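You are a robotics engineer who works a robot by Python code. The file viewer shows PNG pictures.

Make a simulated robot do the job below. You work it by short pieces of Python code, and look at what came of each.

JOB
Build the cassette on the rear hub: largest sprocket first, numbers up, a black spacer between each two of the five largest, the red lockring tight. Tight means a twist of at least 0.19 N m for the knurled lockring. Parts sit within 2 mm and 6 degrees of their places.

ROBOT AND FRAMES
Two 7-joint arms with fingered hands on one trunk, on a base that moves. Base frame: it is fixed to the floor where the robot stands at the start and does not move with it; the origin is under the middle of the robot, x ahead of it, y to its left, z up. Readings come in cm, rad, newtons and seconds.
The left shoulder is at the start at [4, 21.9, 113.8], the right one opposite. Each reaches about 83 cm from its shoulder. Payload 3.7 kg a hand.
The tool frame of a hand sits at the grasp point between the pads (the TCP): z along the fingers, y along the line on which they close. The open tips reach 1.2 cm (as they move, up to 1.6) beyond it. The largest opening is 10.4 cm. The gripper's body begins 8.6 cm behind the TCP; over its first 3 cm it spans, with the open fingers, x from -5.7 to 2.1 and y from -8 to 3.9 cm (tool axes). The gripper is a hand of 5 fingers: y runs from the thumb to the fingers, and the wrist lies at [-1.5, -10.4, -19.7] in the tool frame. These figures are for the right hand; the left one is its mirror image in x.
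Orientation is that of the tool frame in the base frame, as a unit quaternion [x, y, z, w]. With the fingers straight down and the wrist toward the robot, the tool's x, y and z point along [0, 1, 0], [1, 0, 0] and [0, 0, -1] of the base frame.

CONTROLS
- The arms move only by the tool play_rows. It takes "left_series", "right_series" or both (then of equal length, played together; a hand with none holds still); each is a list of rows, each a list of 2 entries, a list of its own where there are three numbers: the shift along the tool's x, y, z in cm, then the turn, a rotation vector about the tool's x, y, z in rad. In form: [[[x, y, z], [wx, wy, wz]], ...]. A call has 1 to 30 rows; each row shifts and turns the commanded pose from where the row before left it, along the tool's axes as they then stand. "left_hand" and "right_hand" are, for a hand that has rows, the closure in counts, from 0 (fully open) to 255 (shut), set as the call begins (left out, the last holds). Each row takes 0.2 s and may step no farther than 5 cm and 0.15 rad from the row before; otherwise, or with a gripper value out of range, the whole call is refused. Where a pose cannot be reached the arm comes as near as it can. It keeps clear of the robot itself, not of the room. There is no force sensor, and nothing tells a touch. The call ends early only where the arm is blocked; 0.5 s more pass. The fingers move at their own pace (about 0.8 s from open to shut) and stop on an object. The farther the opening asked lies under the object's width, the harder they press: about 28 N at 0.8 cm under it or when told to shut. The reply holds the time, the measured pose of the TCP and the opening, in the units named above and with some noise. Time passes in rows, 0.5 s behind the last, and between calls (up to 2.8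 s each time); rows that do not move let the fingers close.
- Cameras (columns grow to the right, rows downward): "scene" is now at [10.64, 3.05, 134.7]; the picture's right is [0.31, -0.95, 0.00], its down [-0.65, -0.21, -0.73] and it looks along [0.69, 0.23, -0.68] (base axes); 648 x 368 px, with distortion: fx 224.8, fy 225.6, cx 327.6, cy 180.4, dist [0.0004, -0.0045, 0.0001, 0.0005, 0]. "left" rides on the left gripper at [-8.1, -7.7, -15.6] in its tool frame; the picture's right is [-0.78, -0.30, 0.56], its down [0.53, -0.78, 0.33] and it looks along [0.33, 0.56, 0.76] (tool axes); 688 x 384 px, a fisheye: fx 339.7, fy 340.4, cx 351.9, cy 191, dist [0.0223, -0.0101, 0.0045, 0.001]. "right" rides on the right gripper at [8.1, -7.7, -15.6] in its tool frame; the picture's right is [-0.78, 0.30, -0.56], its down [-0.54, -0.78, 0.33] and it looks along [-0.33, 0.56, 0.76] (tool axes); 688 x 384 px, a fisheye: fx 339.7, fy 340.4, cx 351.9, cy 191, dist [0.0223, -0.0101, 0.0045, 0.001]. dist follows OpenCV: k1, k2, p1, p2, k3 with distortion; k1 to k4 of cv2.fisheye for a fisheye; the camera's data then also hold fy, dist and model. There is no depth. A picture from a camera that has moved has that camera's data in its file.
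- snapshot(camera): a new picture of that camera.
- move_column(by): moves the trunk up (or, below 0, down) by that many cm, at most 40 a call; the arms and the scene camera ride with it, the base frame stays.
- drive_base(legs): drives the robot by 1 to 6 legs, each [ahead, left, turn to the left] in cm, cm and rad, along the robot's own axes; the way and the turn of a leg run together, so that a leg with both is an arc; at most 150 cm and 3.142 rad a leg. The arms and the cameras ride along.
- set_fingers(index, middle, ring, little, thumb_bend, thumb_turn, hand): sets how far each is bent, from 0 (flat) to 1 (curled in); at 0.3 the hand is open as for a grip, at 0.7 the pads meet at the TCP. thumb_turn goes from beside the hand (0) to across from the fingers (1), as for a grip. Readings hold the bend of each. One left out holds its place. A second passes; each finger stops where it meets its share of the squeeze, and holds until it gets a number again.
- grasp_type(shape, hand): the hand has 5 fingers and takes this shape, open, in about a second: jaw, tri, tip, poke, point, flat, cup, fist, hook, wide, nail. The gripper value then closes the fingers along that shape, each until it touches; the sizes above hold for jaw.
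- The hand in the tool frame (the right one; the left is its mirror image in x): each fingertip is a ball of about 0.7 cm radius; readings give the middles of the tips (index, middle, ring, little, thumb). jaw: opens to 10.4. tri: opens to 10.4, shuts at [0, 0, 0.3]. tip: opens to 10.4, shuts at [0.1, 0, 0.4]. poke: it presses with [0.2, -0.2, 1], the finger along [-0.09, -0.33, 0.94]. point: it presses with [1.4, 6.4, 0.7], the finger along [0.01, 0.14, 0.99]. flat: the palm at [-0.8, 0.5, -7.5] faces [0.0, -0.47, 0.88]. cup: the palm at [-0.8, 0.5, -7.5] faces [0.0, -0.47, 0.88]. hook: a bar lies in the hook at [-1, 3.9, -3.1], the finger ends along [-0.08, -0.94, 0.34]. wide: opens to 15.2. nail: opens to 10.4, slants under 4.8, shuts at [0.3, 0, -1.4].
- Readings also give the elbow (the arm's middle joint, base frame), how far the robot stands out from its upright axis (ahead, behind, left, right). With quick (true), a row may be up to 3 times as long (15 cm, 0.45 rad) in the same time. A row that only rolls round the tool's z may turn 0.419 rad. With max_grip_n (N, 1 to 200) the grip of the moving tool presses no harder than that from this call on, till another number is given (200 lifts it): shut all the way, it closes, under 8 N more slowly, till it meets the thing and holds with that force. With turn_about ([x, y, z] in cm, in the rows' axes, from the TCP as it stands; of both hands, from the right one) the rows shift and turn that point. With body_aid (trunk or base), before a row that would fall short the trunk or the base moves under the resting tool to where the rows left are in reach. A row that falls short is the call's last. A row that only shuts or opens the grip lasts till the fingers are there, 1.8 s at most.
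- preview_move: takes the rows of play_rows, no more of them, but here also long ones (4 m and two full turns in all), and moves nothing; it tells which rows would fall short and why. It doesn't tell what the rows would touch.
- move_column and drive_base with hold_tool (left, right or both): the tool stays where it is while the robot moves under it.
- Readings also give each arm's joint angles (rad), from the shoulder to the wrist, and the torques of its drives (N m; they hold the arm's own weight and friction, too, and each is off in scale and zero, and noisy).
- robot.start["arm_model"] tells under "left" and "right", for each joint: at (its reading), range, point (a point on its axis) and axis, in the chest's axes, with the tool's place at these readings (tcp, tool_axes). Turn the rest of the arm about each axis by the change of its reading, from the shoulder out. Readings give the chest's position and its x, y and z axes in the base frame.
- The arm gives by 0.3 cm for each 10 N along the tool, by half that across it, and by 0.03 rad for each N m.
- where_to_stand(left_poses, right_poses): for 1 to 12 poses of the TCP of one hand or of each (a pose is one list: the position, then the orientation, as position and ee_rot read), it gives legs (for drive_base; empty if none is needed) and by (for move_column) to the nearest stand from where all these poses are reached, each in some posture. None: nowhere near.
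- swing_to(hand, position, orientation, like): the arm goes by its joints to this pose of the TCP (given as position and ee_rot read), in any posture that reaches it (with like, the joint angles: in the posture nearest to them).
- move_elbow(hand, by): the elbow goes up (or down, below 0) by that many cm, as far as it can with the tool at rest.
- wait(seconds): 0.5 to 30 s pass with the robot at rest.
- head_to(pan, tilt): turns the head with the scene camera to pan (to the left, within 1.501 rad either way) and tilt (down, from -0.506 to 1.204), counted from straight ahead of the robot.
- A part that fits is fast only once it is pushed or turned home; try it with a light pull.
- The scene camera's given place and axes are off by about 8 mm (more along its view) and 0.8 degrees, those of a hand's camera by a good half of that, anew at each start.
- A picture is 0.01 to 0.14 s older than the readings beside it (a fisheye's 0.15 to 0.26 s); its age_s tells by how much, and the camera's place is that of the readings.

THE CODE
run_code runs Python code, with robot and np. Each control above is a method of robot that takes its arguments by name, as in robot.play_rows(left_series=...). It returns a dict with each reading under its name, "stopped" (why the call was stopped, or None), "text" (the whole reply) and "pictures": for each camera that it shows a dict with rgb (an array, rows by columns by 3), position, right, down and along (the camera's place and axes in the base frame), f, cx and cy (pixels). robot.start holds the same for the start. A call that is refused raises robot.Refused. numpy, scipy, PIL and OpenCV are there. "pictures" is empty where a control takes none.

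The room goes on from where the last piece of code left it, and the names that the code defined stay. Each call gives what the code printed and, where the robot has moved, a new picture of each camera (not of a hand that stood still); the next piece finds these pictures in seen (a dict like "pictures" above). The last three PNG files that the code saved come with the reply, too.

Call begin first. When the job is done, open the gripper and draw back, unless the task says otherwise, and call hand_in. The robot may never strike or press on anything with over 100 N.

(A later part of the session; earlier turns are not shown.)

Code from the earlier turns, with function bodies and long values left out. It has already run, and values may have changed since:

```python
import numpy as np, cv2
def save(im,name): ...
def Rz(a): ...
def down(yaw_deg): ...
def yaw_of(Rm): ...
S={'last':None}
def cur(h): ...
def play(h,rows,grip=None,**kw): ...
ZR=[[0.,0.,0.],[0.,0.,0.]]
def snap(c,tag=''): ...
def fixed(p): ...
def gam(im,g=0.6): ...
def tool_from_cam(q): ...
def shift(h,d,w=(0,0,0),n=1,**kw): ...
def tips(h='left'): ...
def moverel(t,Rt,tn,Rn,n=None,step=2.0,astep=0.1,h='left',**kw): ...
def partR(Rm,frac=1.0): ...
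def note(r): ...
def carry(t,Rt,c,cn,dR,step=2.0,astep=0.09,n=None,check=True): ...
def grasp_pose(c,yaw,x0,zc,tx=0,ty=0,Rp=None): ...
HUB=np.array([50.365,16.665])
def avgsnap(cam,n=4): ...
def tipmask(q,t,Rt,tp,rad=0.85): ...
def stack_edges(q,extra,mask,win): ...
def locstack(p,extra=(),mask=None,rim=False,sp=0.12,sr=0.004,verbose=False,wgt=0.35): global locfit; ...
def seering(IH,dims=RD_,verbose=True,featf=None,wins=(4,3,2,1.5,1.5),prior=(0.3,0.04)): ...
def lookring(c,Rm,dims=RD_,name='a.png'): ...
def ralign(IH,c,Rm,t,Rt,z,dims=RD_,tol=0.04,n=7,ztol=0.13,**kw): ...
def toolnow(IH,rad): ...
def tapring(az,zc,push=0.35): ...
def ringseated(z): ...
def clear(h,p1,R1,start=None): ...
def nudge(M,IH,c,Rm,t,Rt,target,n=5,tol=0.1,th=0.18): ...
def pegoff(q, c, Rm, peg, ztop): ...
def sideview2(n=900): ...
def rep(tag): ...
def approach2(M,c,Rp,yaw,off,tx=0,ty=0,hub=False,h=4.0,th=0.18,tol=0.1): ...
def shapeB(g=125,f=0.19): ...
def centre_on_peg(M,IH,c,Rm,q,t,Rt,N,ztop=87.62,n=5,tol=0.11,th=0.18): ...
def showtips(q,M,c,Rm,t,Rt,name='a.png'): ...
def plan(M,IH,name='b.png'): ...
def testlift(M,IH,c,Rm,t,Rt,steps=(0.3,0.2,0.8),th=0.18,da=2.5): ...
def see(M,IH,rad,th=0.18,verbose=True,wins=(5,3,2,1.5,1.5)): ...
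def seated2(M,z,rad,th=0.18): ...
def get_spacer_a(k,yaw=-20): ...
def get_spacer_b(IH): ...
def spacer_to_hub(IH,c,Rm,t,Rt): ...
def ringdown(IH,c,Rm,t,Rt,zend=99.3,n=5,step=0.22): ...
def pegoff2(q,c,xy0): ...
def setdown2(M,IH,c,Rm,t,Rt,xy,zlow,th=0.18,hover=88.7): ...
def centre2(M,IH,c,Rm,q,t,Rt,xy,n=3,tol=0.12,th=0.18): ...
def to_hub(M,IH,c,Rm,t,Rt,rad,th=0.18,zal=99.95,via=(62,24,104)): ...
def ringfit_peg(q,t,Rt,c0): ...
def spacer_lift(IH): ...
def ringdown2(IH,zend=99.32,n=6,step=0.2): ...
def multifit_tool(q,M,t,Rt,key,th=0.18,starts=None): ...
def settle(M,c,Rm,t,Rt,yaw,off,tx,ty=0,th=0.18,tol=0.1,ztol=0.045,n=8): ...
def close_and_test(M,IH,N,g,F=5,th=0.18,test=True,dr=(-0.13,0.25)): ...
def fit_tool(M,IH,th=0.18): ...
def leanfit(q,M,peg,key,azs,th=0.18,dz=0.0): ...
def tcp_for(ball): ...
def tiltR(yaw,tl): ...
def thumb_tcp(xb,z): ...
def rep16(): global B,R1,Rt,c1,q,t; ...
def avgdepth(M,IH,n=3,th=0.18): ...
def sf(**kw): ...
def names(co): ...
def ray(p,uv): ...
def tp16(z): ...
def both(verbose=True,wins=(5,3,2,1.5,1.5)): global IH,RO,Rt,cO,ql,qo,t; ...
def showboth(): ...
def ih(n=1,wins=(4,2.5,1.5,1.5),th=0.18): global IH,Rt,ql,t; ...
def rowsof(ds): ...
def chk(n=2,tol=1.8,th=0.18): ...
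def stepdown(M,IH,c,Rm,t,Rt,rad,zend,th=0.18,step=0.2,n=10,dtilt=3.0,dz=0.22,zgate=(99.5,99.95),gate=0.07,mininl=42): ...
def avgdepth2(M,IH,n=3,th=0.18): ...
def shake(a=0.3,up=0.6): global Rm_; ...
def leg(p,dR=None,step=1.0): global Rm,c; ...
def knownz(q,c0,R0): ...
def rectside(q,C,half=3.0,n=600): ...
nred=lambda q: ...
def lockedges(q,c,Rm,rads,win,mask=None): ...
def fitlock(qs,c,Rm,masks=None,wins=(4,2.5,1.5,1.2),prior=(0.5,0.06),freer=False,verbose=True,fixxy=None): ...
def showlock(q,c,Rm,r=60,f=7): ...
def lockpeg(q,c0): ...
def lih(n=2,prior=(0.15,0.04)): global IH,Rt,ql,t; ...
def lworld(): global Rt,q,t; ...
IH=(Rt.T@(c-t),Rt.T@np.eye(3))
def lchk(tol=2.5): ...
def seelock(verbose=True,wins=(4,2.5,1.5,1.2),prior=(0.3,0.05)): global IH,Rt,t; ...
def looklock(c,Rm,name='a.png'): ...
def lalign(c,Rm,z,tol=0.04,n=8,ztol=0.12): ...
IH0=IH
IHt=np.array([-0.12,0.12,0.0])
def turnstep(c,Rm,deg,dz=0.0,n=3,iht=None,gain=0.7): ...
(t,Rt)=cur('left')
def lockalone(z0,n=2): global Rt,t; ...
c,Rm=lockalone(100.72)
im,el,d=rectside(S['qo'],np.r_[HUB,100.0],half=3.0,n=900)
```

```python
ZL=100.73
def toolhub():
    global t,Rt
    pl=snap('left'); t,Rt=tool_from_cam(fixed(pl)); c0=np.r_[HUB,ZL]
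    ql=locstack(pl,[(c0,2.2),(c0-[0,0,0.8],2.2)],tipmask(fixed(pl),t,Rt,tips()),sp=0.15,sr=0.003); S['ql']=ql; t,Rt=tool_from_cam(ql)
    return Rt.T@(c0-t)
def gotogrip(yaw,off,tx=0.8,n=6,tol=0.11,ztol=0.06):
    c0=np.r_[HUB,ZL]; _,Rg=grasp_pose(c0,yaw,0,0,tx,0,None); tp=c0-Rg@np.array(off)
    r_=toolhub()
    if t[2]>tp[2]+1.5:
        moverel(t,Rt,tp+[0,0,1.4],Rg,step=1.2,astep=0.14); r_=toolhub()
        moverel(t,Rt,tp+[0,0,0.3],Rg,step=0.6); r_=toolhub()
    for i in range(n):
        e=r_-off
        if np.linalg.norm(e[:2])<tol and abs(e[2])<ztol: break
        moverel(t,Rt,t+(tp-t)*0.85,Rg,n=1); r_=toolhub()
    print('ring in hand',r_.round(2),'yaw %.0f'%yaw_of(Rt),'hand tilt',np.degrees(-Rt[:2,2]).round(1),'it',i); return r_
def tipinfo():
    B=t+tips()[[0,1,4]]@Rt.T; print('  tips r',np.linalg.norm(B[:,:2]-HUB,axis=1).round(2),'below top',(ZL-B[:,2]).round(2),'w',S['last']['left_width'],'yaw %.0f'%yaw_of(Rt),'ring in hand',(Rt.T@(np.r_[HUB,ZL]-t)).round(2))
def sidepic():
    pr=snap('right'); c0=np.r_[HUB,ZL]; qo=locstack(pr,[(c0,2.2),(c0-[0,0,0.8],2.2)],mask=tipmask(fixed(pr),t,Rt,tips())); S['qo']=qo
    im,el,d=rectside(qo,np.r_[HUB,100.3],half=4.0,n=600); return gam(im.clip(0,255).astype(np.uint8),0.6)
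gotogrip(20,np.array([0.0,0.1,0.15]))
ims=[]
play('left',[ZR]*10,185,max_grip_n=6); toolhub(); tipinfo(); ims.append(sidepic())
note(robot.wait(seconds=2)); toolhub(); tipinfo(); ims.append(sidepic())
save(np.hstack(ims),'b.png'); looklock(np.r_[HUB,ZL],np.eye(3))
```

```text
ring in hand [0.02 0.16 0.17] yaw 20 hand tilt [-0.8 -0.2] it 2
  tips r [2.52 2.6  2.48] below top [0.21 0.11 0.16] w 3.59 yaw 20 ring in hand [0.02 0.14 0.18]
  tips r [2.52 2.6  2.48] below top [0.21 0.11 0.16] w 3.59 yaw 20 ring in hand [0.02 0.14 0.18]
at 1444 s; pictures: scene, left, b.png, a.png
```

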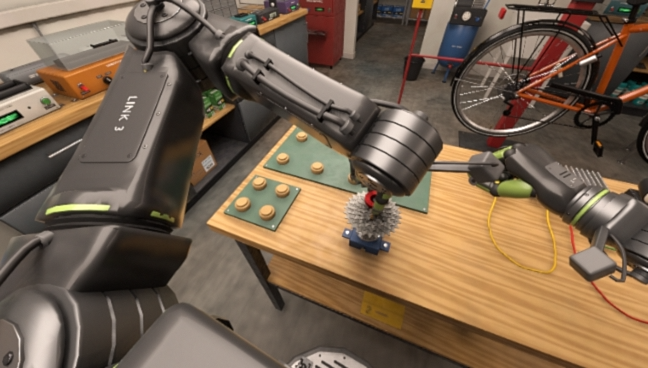

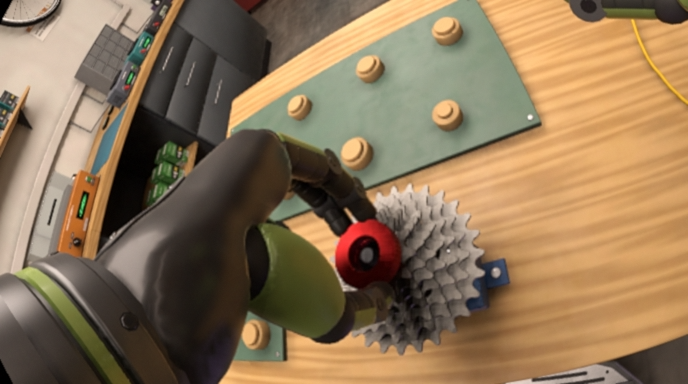

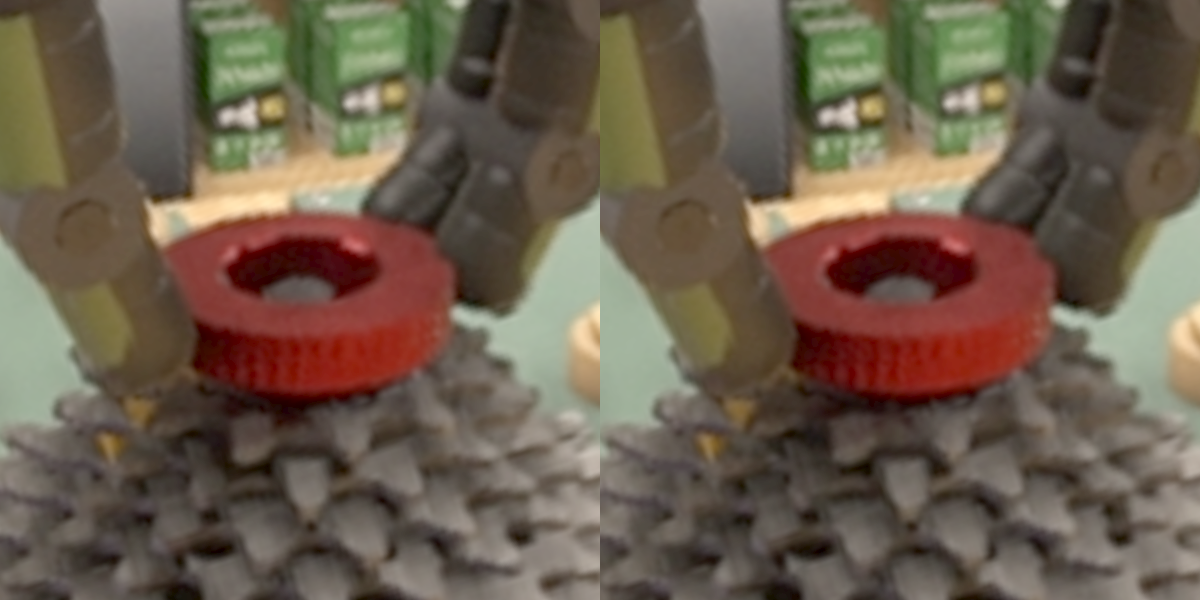

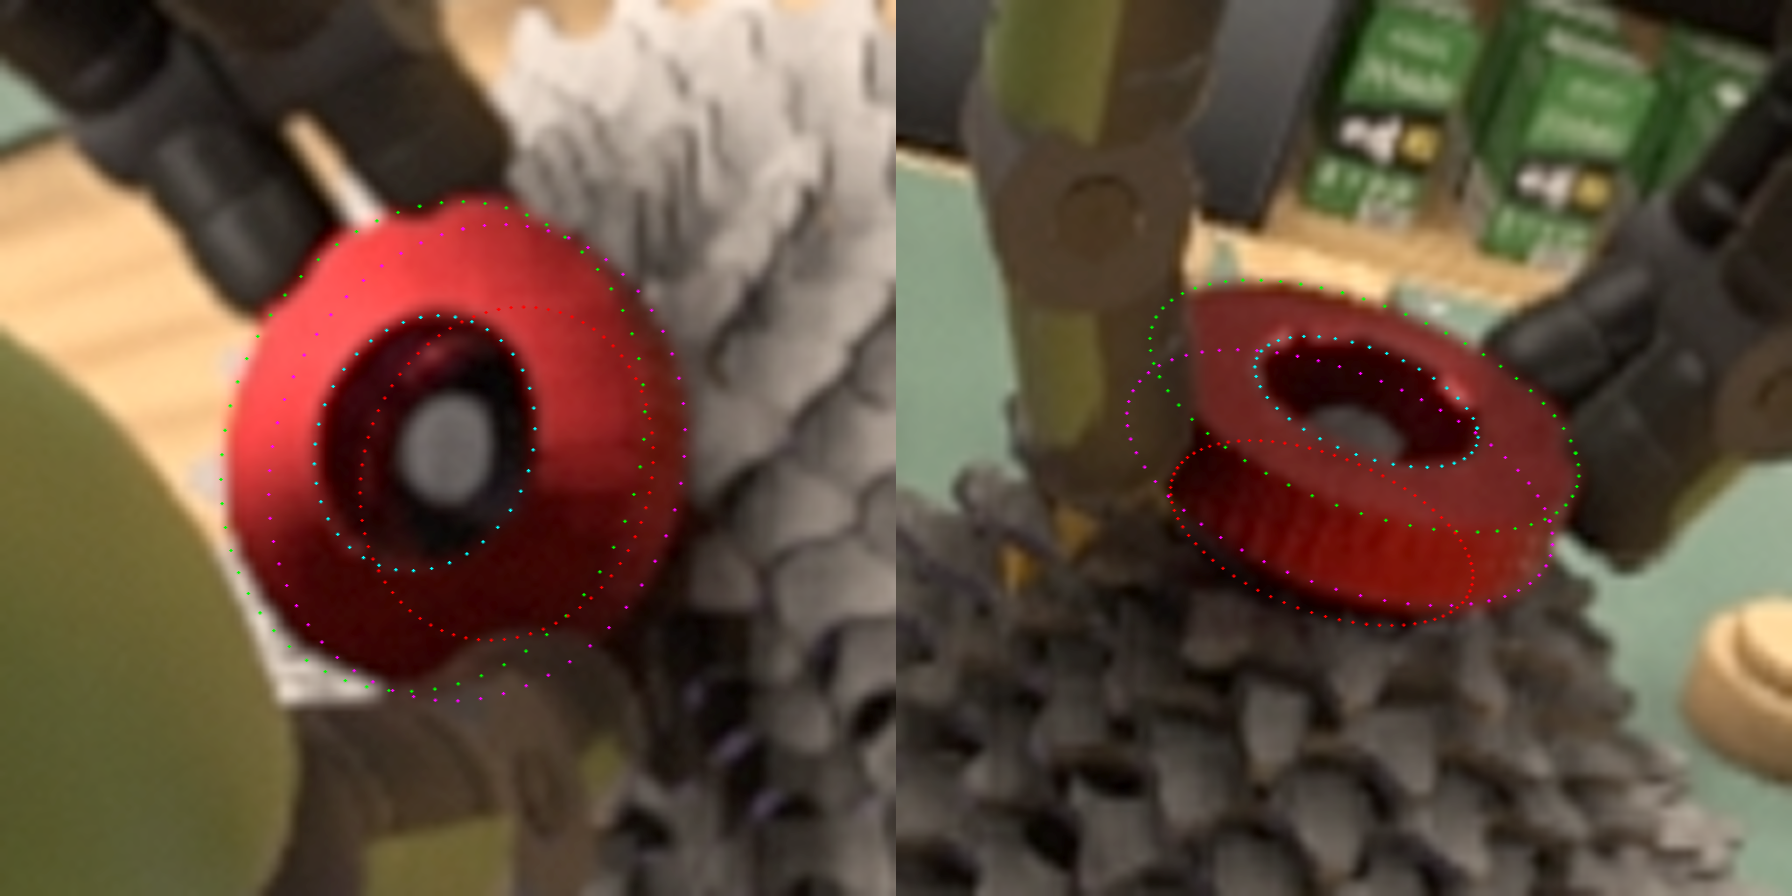

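```python
def stroke(deg,step=15,iht=np.array([0.0,0.12,0.08]),gain=0.7,n=3,log=True,pics=None):
    k=int(round(abs(deg)/step))
    for i in range(k):
        g_=t+Rt@iht; gn=g_+(np.r_[HUB,ZL]-g_)*gain
        r=carry(t,Rt,g_,gn,Rz(np.radians(np.sign(deg)*step)),n=n,check=False); toolhub()
        if log: tipinfo()
        if pics is not None and yaw_of(Rt)>-60: pics.append(sidepic())
        if r['stopped']: print(r['stopped']); break
ims=[]
stroke(-120,pics=ims)
save(np.hstack([im[100:500,50:550] for im in ims[:4]]),'b.png'); looklock(np.r_[HUB,ZL],np.eye(3))
```

```text
tips r [2.54 2.54 2.62] below top [0.26 0.28 0.16] w 3.59 yaw 6 ring in hand [0.   0.11 0.13]
  tips r [2.34 2.35 2.83] below top [-0.36 -0.34 -0.46] w 3.59 yaw -10 ring in hand [-0.02  0.3   0.75]
  tips r [2.29 2.37 2.31] below top [0.54 0.52 0.41] w 3.24 yaw -25 ring in hand [-0.01  0.1  -0.14]
  tips r [2.17 2.31 2.18] below top [0.57 0.45 0.39] w 3.05 yaw -40 ring in hand [-0.08  0.08 -0.15]
  tips r [2.24 2.1  2.25] below top [0.39 0.41 0.42] w 2.84 yaw -55 ring in hand [-0.07  0.17 -0.06]
  tips r [2.26 2.25 2.45] below top [0.4  0.45 0.36] w 2.84 yaw -70 ring in hand [-0.02  0.12 -0.04]
  tips r [2.33 2.3  2.48] below top [0.31 0.38 0.29] w 2.78 yaw -84 ring in hand [-0.07  0.08  0.03]
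  tips r [2.34 2.35 2.34] below top [0.23 0.39 0.22] w 2.78 yaw -100 ring in hand [-0.03  0.08  0.12]
at 1457 s; pictures: scene, left, b.png, a.png
```

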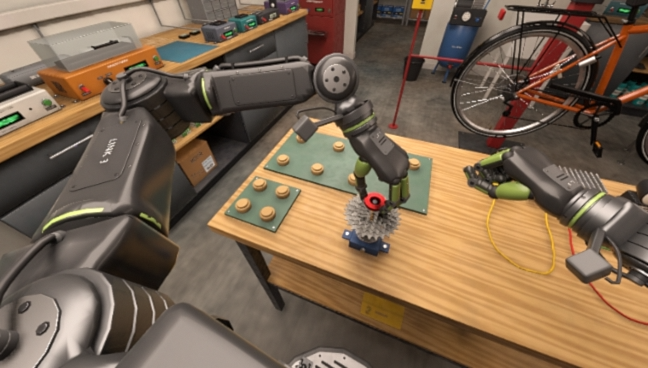

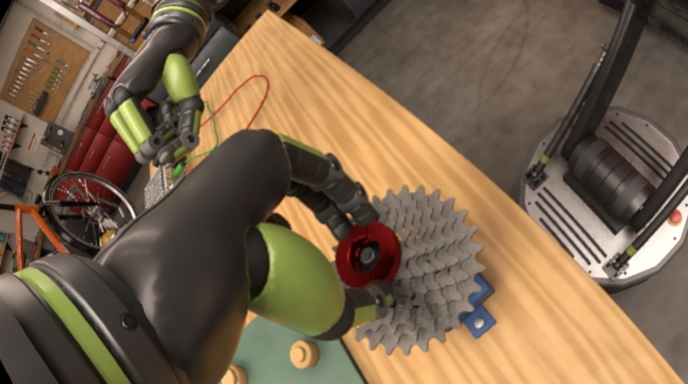

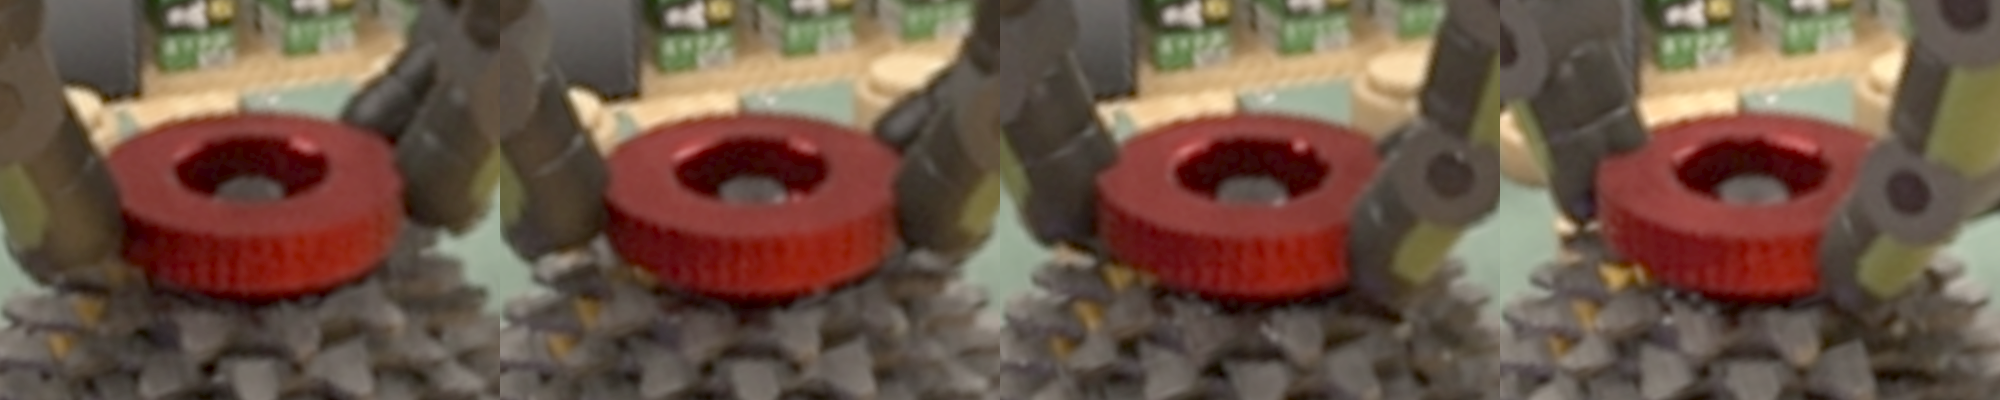

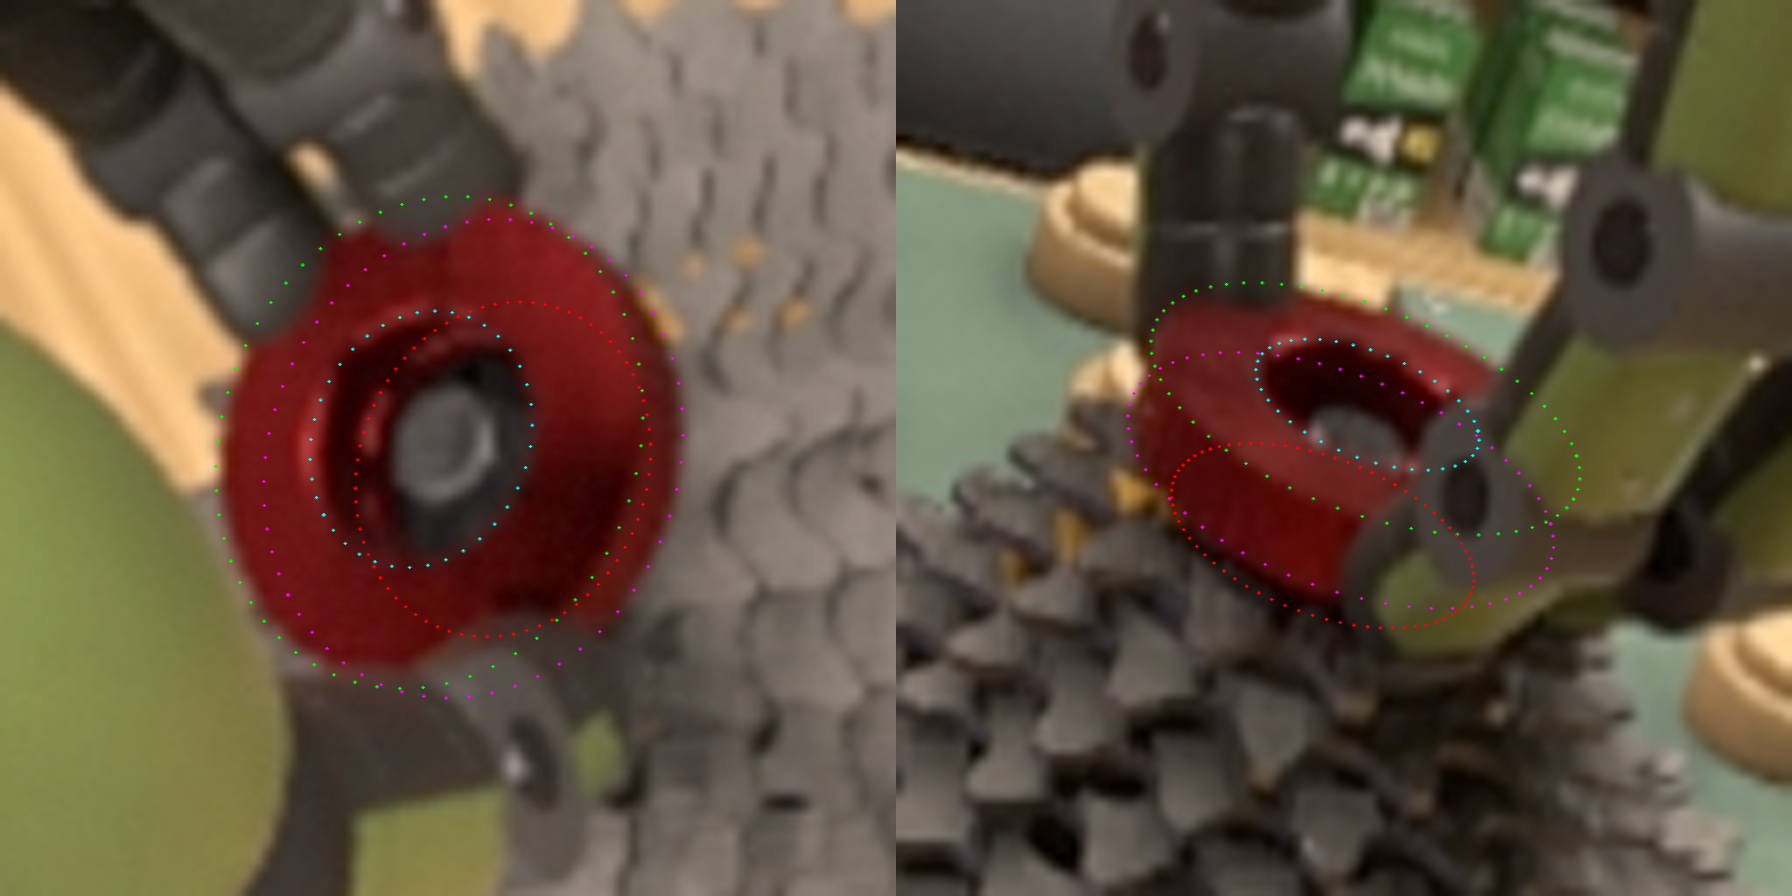

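```python
play('left',[ZR]*5,125,max_grip_n=20)
shift('left',[0,0,1.6],n=2)
(t,Rt)=cur('left'); moverel(t,Rt,np.r_[HUB,104.0],down(-5),step=1.5,astep=0.14)
c,Rm=lockalone(100.72)
for zoff in (0.12,-0.12):
    gotogrip(5,np.array([0.0,0.1,zoff]))
    for F_,g in ((6,185),(12,200),(20,215)):
        play('left',[ZR]*8,g,max_grip_n=F_); toolhub(); print(zoff,F_,g,tips()[[0,1,4]].round(2).tolist()); tipinfo()
    play('left',[ZR]*5,125,max_grip_n=20)
```

```text
ring off [-0.003 -0.027] z 100.718 tilt [0.2 0.8] [(92, 105), (78, 116)]
ring off [-0.007 -0.033] z 100.723 tilt [0.3 0.7] [(88, 105), (87, 120)]
ring in hand [0.03 0.12 0.14] yaw 5 hand tilt [-1.  0.] it 2
0.12 6 185 [[-0.95, 2.42, 0.4], [0.95, 2.48, 0.43], [0.18, -2.51, 0.31]]
  tips r [2.59 2.55 2.58] below top [0.28 0.32 0.28] w 3.44 yaw 5 ring in hand [0.13 0.07 0.07]
0.12 12 200 [[-0.95, 2.42, 0.4], [1.0, 2.35, 0.36], [-0.02, -2.42, 0.37]]
  tips r [2.58 2.41 2.51] below top [0.3  0.27 0.32] w 3.34 yaw 5 ring in hand [0.15 0.09 0.07]
0.12 20 215 [[-1.08, 2.34, 0.36], [1.0, 2.35, 0.36], [0.14, -2.37, 0.27]]
  tips r [2.57 2.4  2.47] below top [0.29 0.3  0.25] w 3.14 yaw 5 ring in hand [0.18 0.1  0.05]
ring in hand [ 0.05  0.11 -0.13] yaw 5 hand tilt [-0.9 -0. ] it 2
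-0.12 6 185 [[-1.01, 2.22, 0.56], [0.93, 2.34, 0.44], [0.1, -2.42, 0.34]]
  tips r [2.36 2.52 2.47] below top [0.59 0.47 0.45] w 2.9 yaw 5 ring in hand [-0.11  0.05 -0.07]
-0.12 12 200 [[-0.94, 1.89, 0.35], [0.82, 2.11, 0.39], [0.03, -2.04, 0.28]]
  tips r [1.98 2.13 2.19] below top [0.37 0.41 0.36] w 2.72 yaw 5 ring in hand [ 0.01  0.15 -0.04]
-0.12 20 215 [[-1.09, 1.93, 0.42], [0.98, 2.01, 0.35], [0.13, -2.01, 0.32]]
  tips r [2.1  2.12 2.15] below top [0.42 0.35 0.39] w 2.31 yaw 5 ring in hand [-0.    0.14 -0.03]
at 1482 s; pictures: scene, left
```

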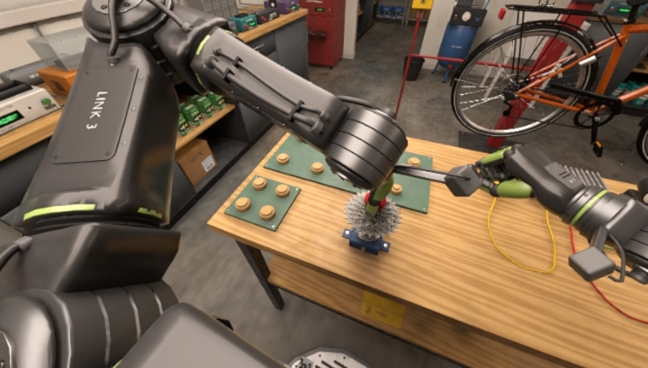

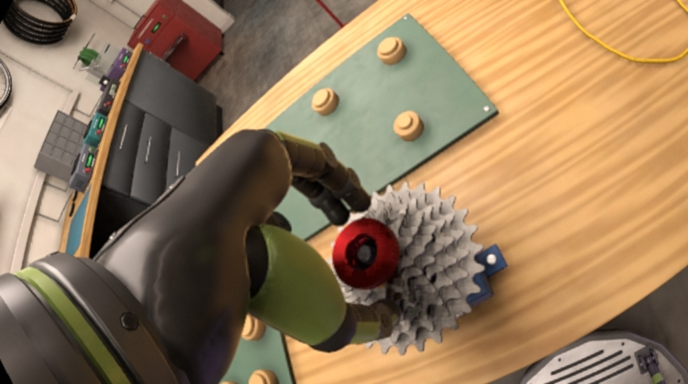

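```python
ZL=100.70
def toolhub(maxdev=0.45):
    global t,Rt
    best=None
    for k in range(3):
        pl=snap('left'); t0,R0=tool_from_cam(fixed(pl)); c0=np.r_[HUB,ZL]
        ql=locstack(pl,[(c0,2.2),(c0-[0,0,0.8],2.2)],tipmask(fixed(pl),t0,R0,tips()),sp=0.12,sr=0.003); t1,R1_=tool_from_cam(ql)
        dv=np.linalg.norm(t1-t0-S.get('bias',np.zeros(3)))
        if best is None or dv<best[0]: best=(dv,t1,R1_,ql,t0,R0)
        if dv<0.3: break
    dv,t,Rt,S['ql'],t0,R0=best
    if dv>maxdev: print('  (camera fix rejected, %.2f)'%dv); t,Rt=t0+S.get('bias',np.zeros(3)),R0
    else: S['bias']=0.5*S.get('bias',np.zeros(3))+0.5*(t-t0)
    return Rt.T@(np.r_[HUB,ZL]-t)
S['bias']=np.zeros(3)
shift('left',[0,0,0.3],n=1)
gotogrip(5,np.array([0.0,0.1,0.12])); print(S['bias'])
play('left',[ZR]*9,185,max_grip_n=6); toolhub(); tipinfo()
IH=(Rt.T@(np.r_[HUB,ZL]-t),Rt.T); c,Rm=seelock()
shift('left',[0,0,0.35],n=2); c,Rm=seelock(); tipinfo()
looklock(c,Rm)
shift('left',[0,0,-0.3],n=2); c,Rm=seelock(); tipinfo()
```

```text
ring in hand [-0.01  0.16  0.1 ] yaw 5 hand tilt [-0.9 -0. ] it 1
[ 0.052 -0.016 -0.074]
  tips r [2.59 2.45 2.57] below top [0.18 0.17 0.22] w 3.55 yaw 5 ring in hand [-0.    0.15  0.18]
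off [ 0.014 -0.039] z 100.73 tilt [0.1 0.9] | IH [-0.04  0.16  0.15] [0.8 1.1] yaw 5 [(60, 70), (53, 77)] w 3.55
off [ 0.035 -0.017] z 100.72 tilt [-0.1  1.1] | IH [-0.02  0.19  0.24] [1.  0.7] yaw 5 [(56, 69), (47, 75)] w 3.5
  tips r [2.58 2.44 2.58] below top [0.11 0.1  0.14] w 3.5 yaw 5 ring in hand [-0.    0.15  0.26]
off [ 0.004 -0.037] z 100.74 tilt [-0.2  0.9] | IH [-0.06  0.12  0.27] [0.8 0.7] yaw 5 [(54, 71), (49, 76)] w 3.5
  tips r [2.54 2.48 2.55] below top [0.06 0.04 0.08] w 3.5 yaw 5 ring in hand [-0.02  0.12  0.31]
at 1487 s; pictures: scene, left, a.png
```

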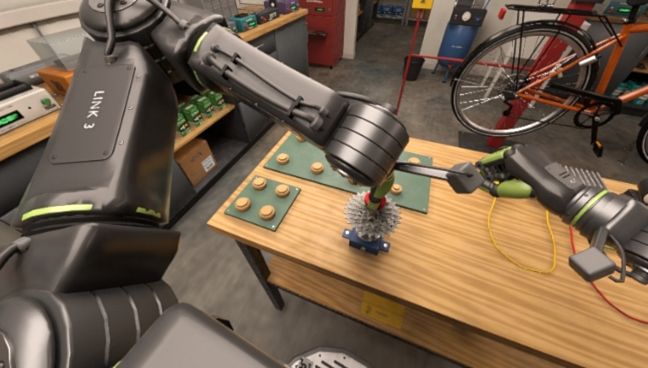

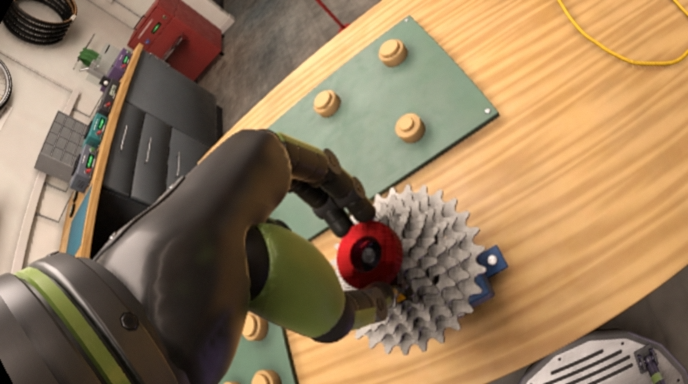

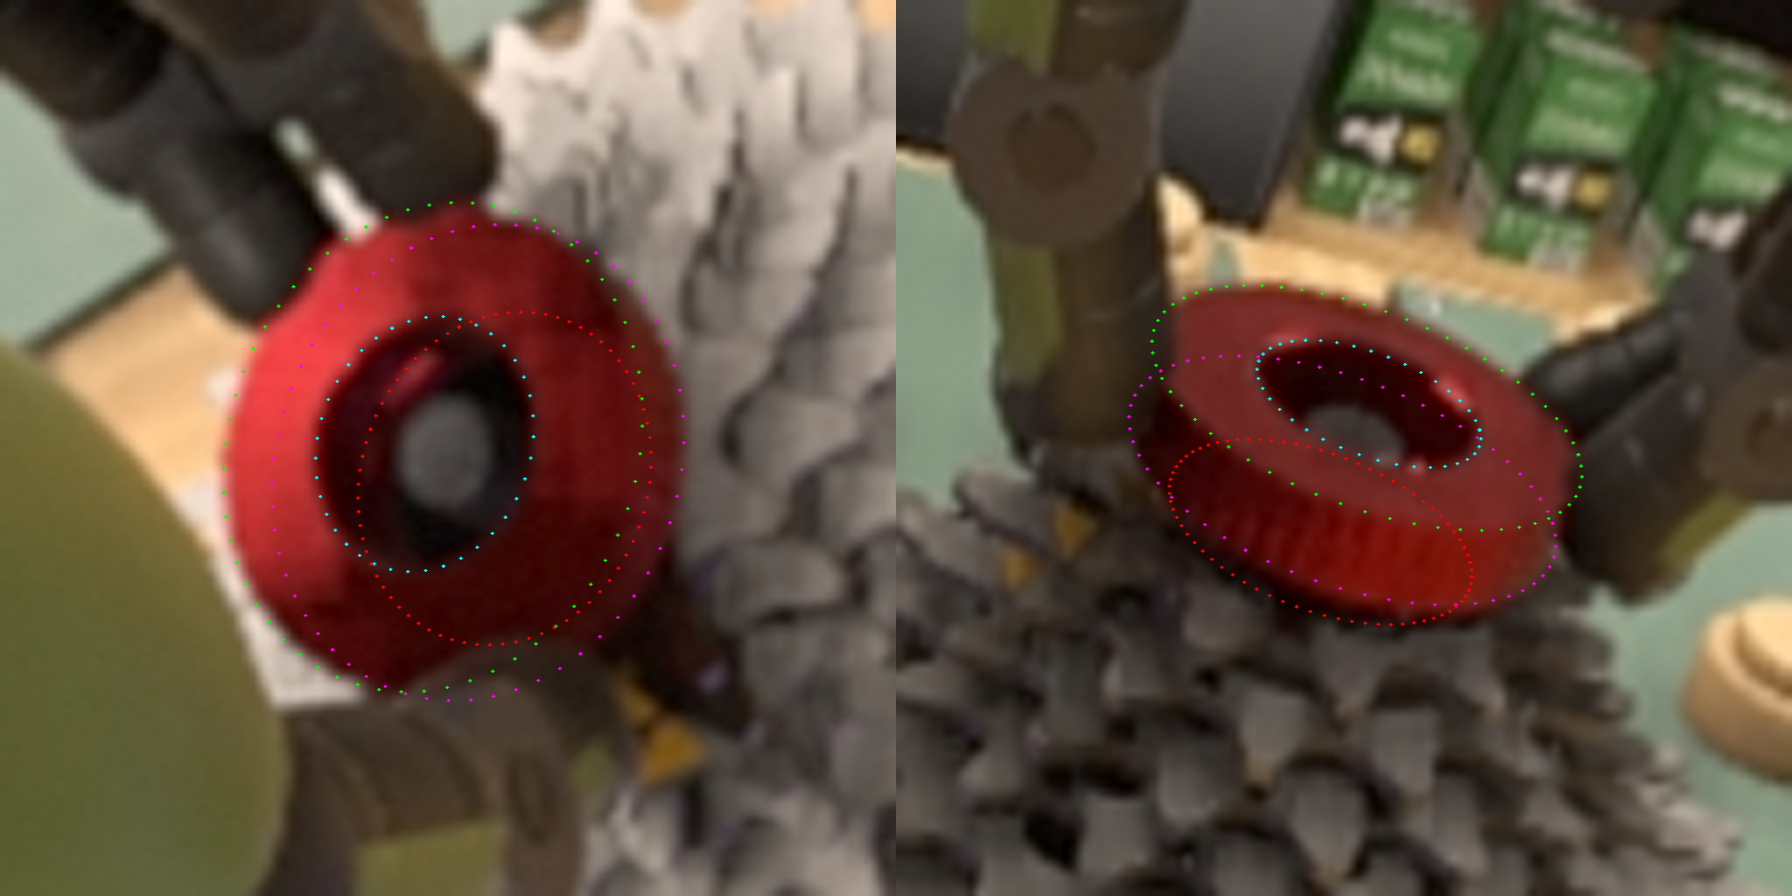

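```python
TQ=[]; HIST=[]
def stroke(deg,step=20,iht=np.array([0.0,0.12,0.15]),gain=0.75,n=4,log=False,tag=''):
    k=int(round(abs(deg)/step)); out=[]
    for i in range(k):
        g_=t+Rt@iht; e=(np.r_[HUB,ZL]-g_)*gain; e=np.clip(e,-0.2,0.2)
        r=carry(t,Rt,g_,g_+e,Rz(np.radians(np.sign(deg)*step)),n=n,check=False); r_=toolhub()
        TQ.append((tag,yaw_of(Rt),np.array(S['last']['left_joint torques']),np.array(S['last']['left_joint angles']),r_,tips()[[0,1,4]].copy()))
        out.append('%.0f:%.2f,%.2f,%.2f w%.1f'%(yaw_of(Rt),*r_,S['last']['left_width']))
        if log: tipinfo()
        if r['stopped']: print(r['stopped']); break
        if np.linalg.norm(r_-iht)>0.5: print('hand off the ring',r_); break
    print('  '+' | '.join(out))
def release_and_measure():
    global ZL,t,Rt
    play('left',[ZR]*4,120,max_grip_n=20)
    shift('left',[0,0,1.3],n=2)
    t,Rt=cur('left'); moverel(t,Rt,np.r_[HUB,103.6],down(-5),step=1.5,astep=0.15)
    c,Rm=lockalone(ZL-0.03); ZL=c[2]-0.02; HIST.append(c[2]); S['bias']=np.zeros(3); return c,Rm
def cycle(y0=25,deg=-140,F=6,g=185,zoff=0.13,tag='free'):
    t_,R_=cur('left'); moverel(t_,R_,t_,down(y0),astep=0.15)
    gotogrip(y0,np.array([0.0,0.12,zoff]))
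    play('left',[ZR]*7,g,max_grip_n=F); toolhub()
    stroke(deg,iht=np.array([0.0,0.12,zoff+0.02]),tag=tag)
    return release_and_measure()
stroke(-120,tag='free'); c,Rm=release_and_measure()
for k in range(2): c,Rm=cycle()
looklock(c,Rm); print(np.round(HIST,3))
```

```text
-15:-0.09,0.14,0.25 w3.5 | -34:-0.04,0.12,0.13 w3.5 | -54:0.02,0.08,0.13 w3.7 | -74:0.09,0.07,0.16 w3.6 | -95:-0.02,0.12,0.11 w3.6 | -115:-0.04,0.10,0.09 w3.6
ring off [-0.001 -0.039] z 100.701 tilt [0.4 0.9] [(104, 120), (76, 112)]
ring off [-0.007 -0.04 ] z 100.709 tilt [0.7 0.4] [(107, 122), (81, 109)]
ring in hand [-0.1   0.12  0.08] yaw 25 hand tilt [-0.6 -0.4] it 1
  6:-0.01,0.07,0.14 w3.5 | -14:-0.04,0.11,0.14 w3.6 | -35:-0.07,0.16,0.09 w3.5 | -55:-0.01,0.13,0.22 w3.4 | -75:0.08,0.10,0.21 w3.4 | -95:0.08,0.10,0.15 w3.4 | -115:-0.06,0.11,0.11 w3.4
ring off [ 0.009 -0.007] z 100.653 tilt [0.5 0.4] [(107, 117), (88, 116)]
ring off [ 0.01  -0.007] z 100.653 tilt [0.7 0.4] [(106, 117), (89, 118)]
ring in hand [-0.03  0.15  0.18] yaw 25 hand tilt [-0.6 -0.3] it 5
  6:0.01,0.04,0.10 w3.3 | -15:-0.12,0.24,0.39 w3.3 | -35:0.06,-0.02,0.10 w3.3 | -55:0.05,0.02,0.06 w3.3 | -75:-0.00,0.07,0.09 w3.3 | -95:0.11,0.04,0.12 w3.3 | -115:0.03,0.06,0.14 w3.3
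ring off [-0.01  -0.039] z 100.622 tilt [0.8 0.6] [(103, 119), (81, 113)]
ring off [-0.005 -0.038] z 100.621 tilt [0.8 0.5] [(101, 115), (83, 114)]
[100.705 100.653 100.621]
at 1542 s; pictures: scene, left, a.png
```

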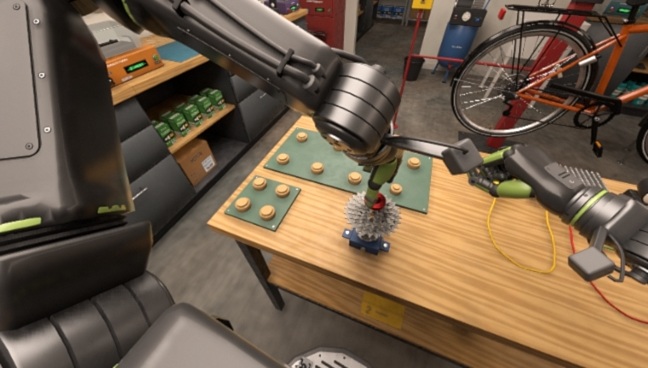

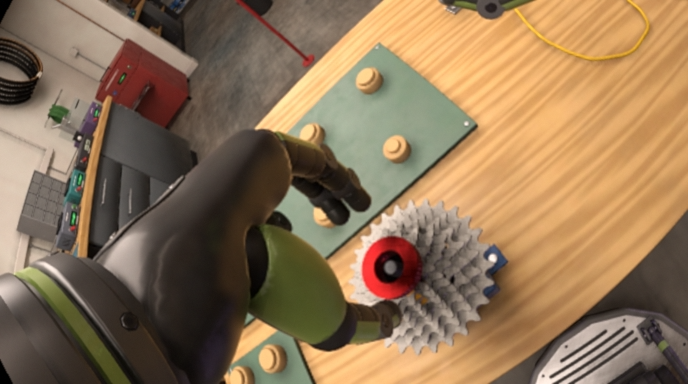

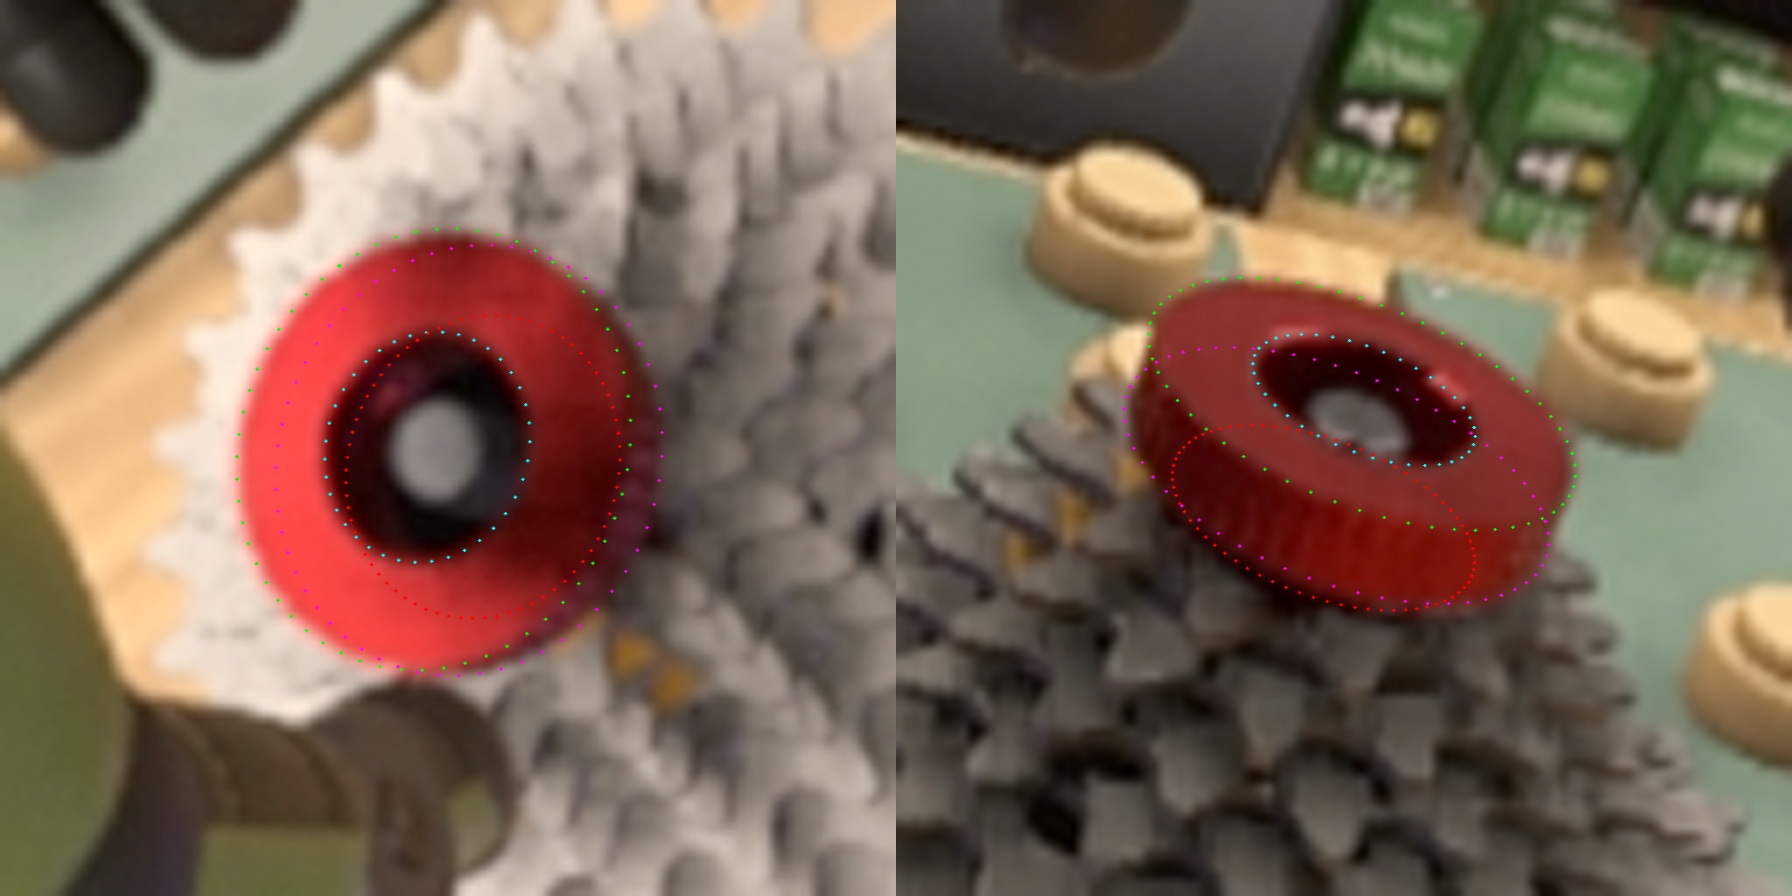

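```python
print(S['last']['left_elbow'],S['last']['left_joint angles'])
def elbow(zt=116):
    dz=zt-S['last']['left_elbow'][2]
    if abs(dz)>3:
        note(robot.move_elbow(hand='left',by=float(dz))); print('elbow',S['last']['left_elbow'],S['last']['left_joint angles'],cur('left')[0])
shift('left',[0,0,1.5],n=1); elbow()
for k in range(4):
    c,Rm=cycle(zoff=0.15 if ZL>100.5 else 0.2)
    if len(HIST)>2 and HIST[-3]-HIST[-1]<0.02: print('stalled?'); break
looklock(c,Rm); print(np.round(HIST,3),S['last']['left_elbow'])
```

```text
[33.61, 45.1, 135.85] [2.491, 0.543, -2.142, 2.313, 1.45, -1.045, 1.663]
elbow [42.64, 46.84, 116.61] [1.634, 0.621, -1.197, 2.302, 1.222, -1.824, 1.47] [ 50.38  16.61 105.2 ]
ring in hand [0.04 0.08 0.18] yaw 25 hand tilt [-1.  -0.1] it 5
  6:-0.07,0.05,0.14 w2.8 | -13:-0.03,0.11,0.17 w2.7 | -34:-0.01,0.06,0.13 w2.7 | -54:0.01,0.04,0.18 w2.7 | -74:0.01,0.04,0.17 w2.7 | -94:0.18,-0.03,0.31 w2.8 | -114:0.12,-0.03,0.21 w2.8
ring off [-0.021 -0.058] z 100.616 tilt [1.3 0.1] [(100, 121), (83, 114)]
ring off [-0.015 -0.049] z 100.605 tilt [1.1 0.5] [(104, 124), (82, 115)]
ring in hand [-0.    0.16  0.11] yaw 25 hand tilt [-0.6  0.2] it 3
  5:-0.03,0.18,0.18 w3.1 | -15:-0.02,0.17,0.18 w3.2 | -36:-0.05,0.15,0.14 w3.1 | -55:-0.01,0.08,0.17 w3.1 | -75:-0.04,0.10,0.14 w3.1 | -95:-0.03,0.06,0.16 w3.1 | -116:0.03,0.03,0.18 w3.0
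ring off [-0.003 -0.044] z 100.553 tilt [0.8 0.7] [(103, 114), (78, 112)]
ring off [-0.008 -0.043] z 100.559 tilt [0.7 0.6] [(107, 115), (85, 114)]
ring in hand [-0.01  0.08  0.1 ] yaw 25 hand tilt [-0.6 -0.1] it 2
  5:0.16,0.17,0.21 w2.8 | -15:0.07,0.22,0.19 w2.8 | -35:0.06,0.18,0.16 w2.5 | -55:-0.06,0.14,0.18 w2.7 | -75:-0.06,0.11,0.17 w2.6 | -95:-0.02,0.13,0.13 w2.8 | -115:0.02,0.03,0.17 w2.7
ring off [ 0.013 -0.026] z 100.502 tilt [0.9 0.6] [(110, 125), (92, 114)]
ring off [ 0.01  -0.024] z 100.503 tilt [0.8 0.4] [(114, 127), (90, 116)]
ring in hand [-0.02  0.11  0.24] yaw 25 hand tilt [-0.7 -0.2] it 1
  6:-0.02,0.04,0.20 w3.6 | -14:-0.00,0.07,0.18 w3.6 | -34:0.02,0.13,0.22 w3.6 | -54:0.01,0.10,0.18 w3.6 | -74:-0.00,0.09,0.20 w3.6 | -95:-0.02,0.13,0.20 w3.5 | -114:0.09,0.12,0.23 w3.5
ring off [-0.007 -0.027] z 100.478 tilt [0.7 0.5] [(108, 118), (86, 111)]
ring off [-0.007 -0.026] z 100.480 tilt [0.5 0.5] [(110, 124), (87, 111)]
[100.705 100.653 100.621 100.61  100.556 100.503 100.479] [33.64, 45.09, 135.68]
at 1628 s; pictures: scene, a.png
```

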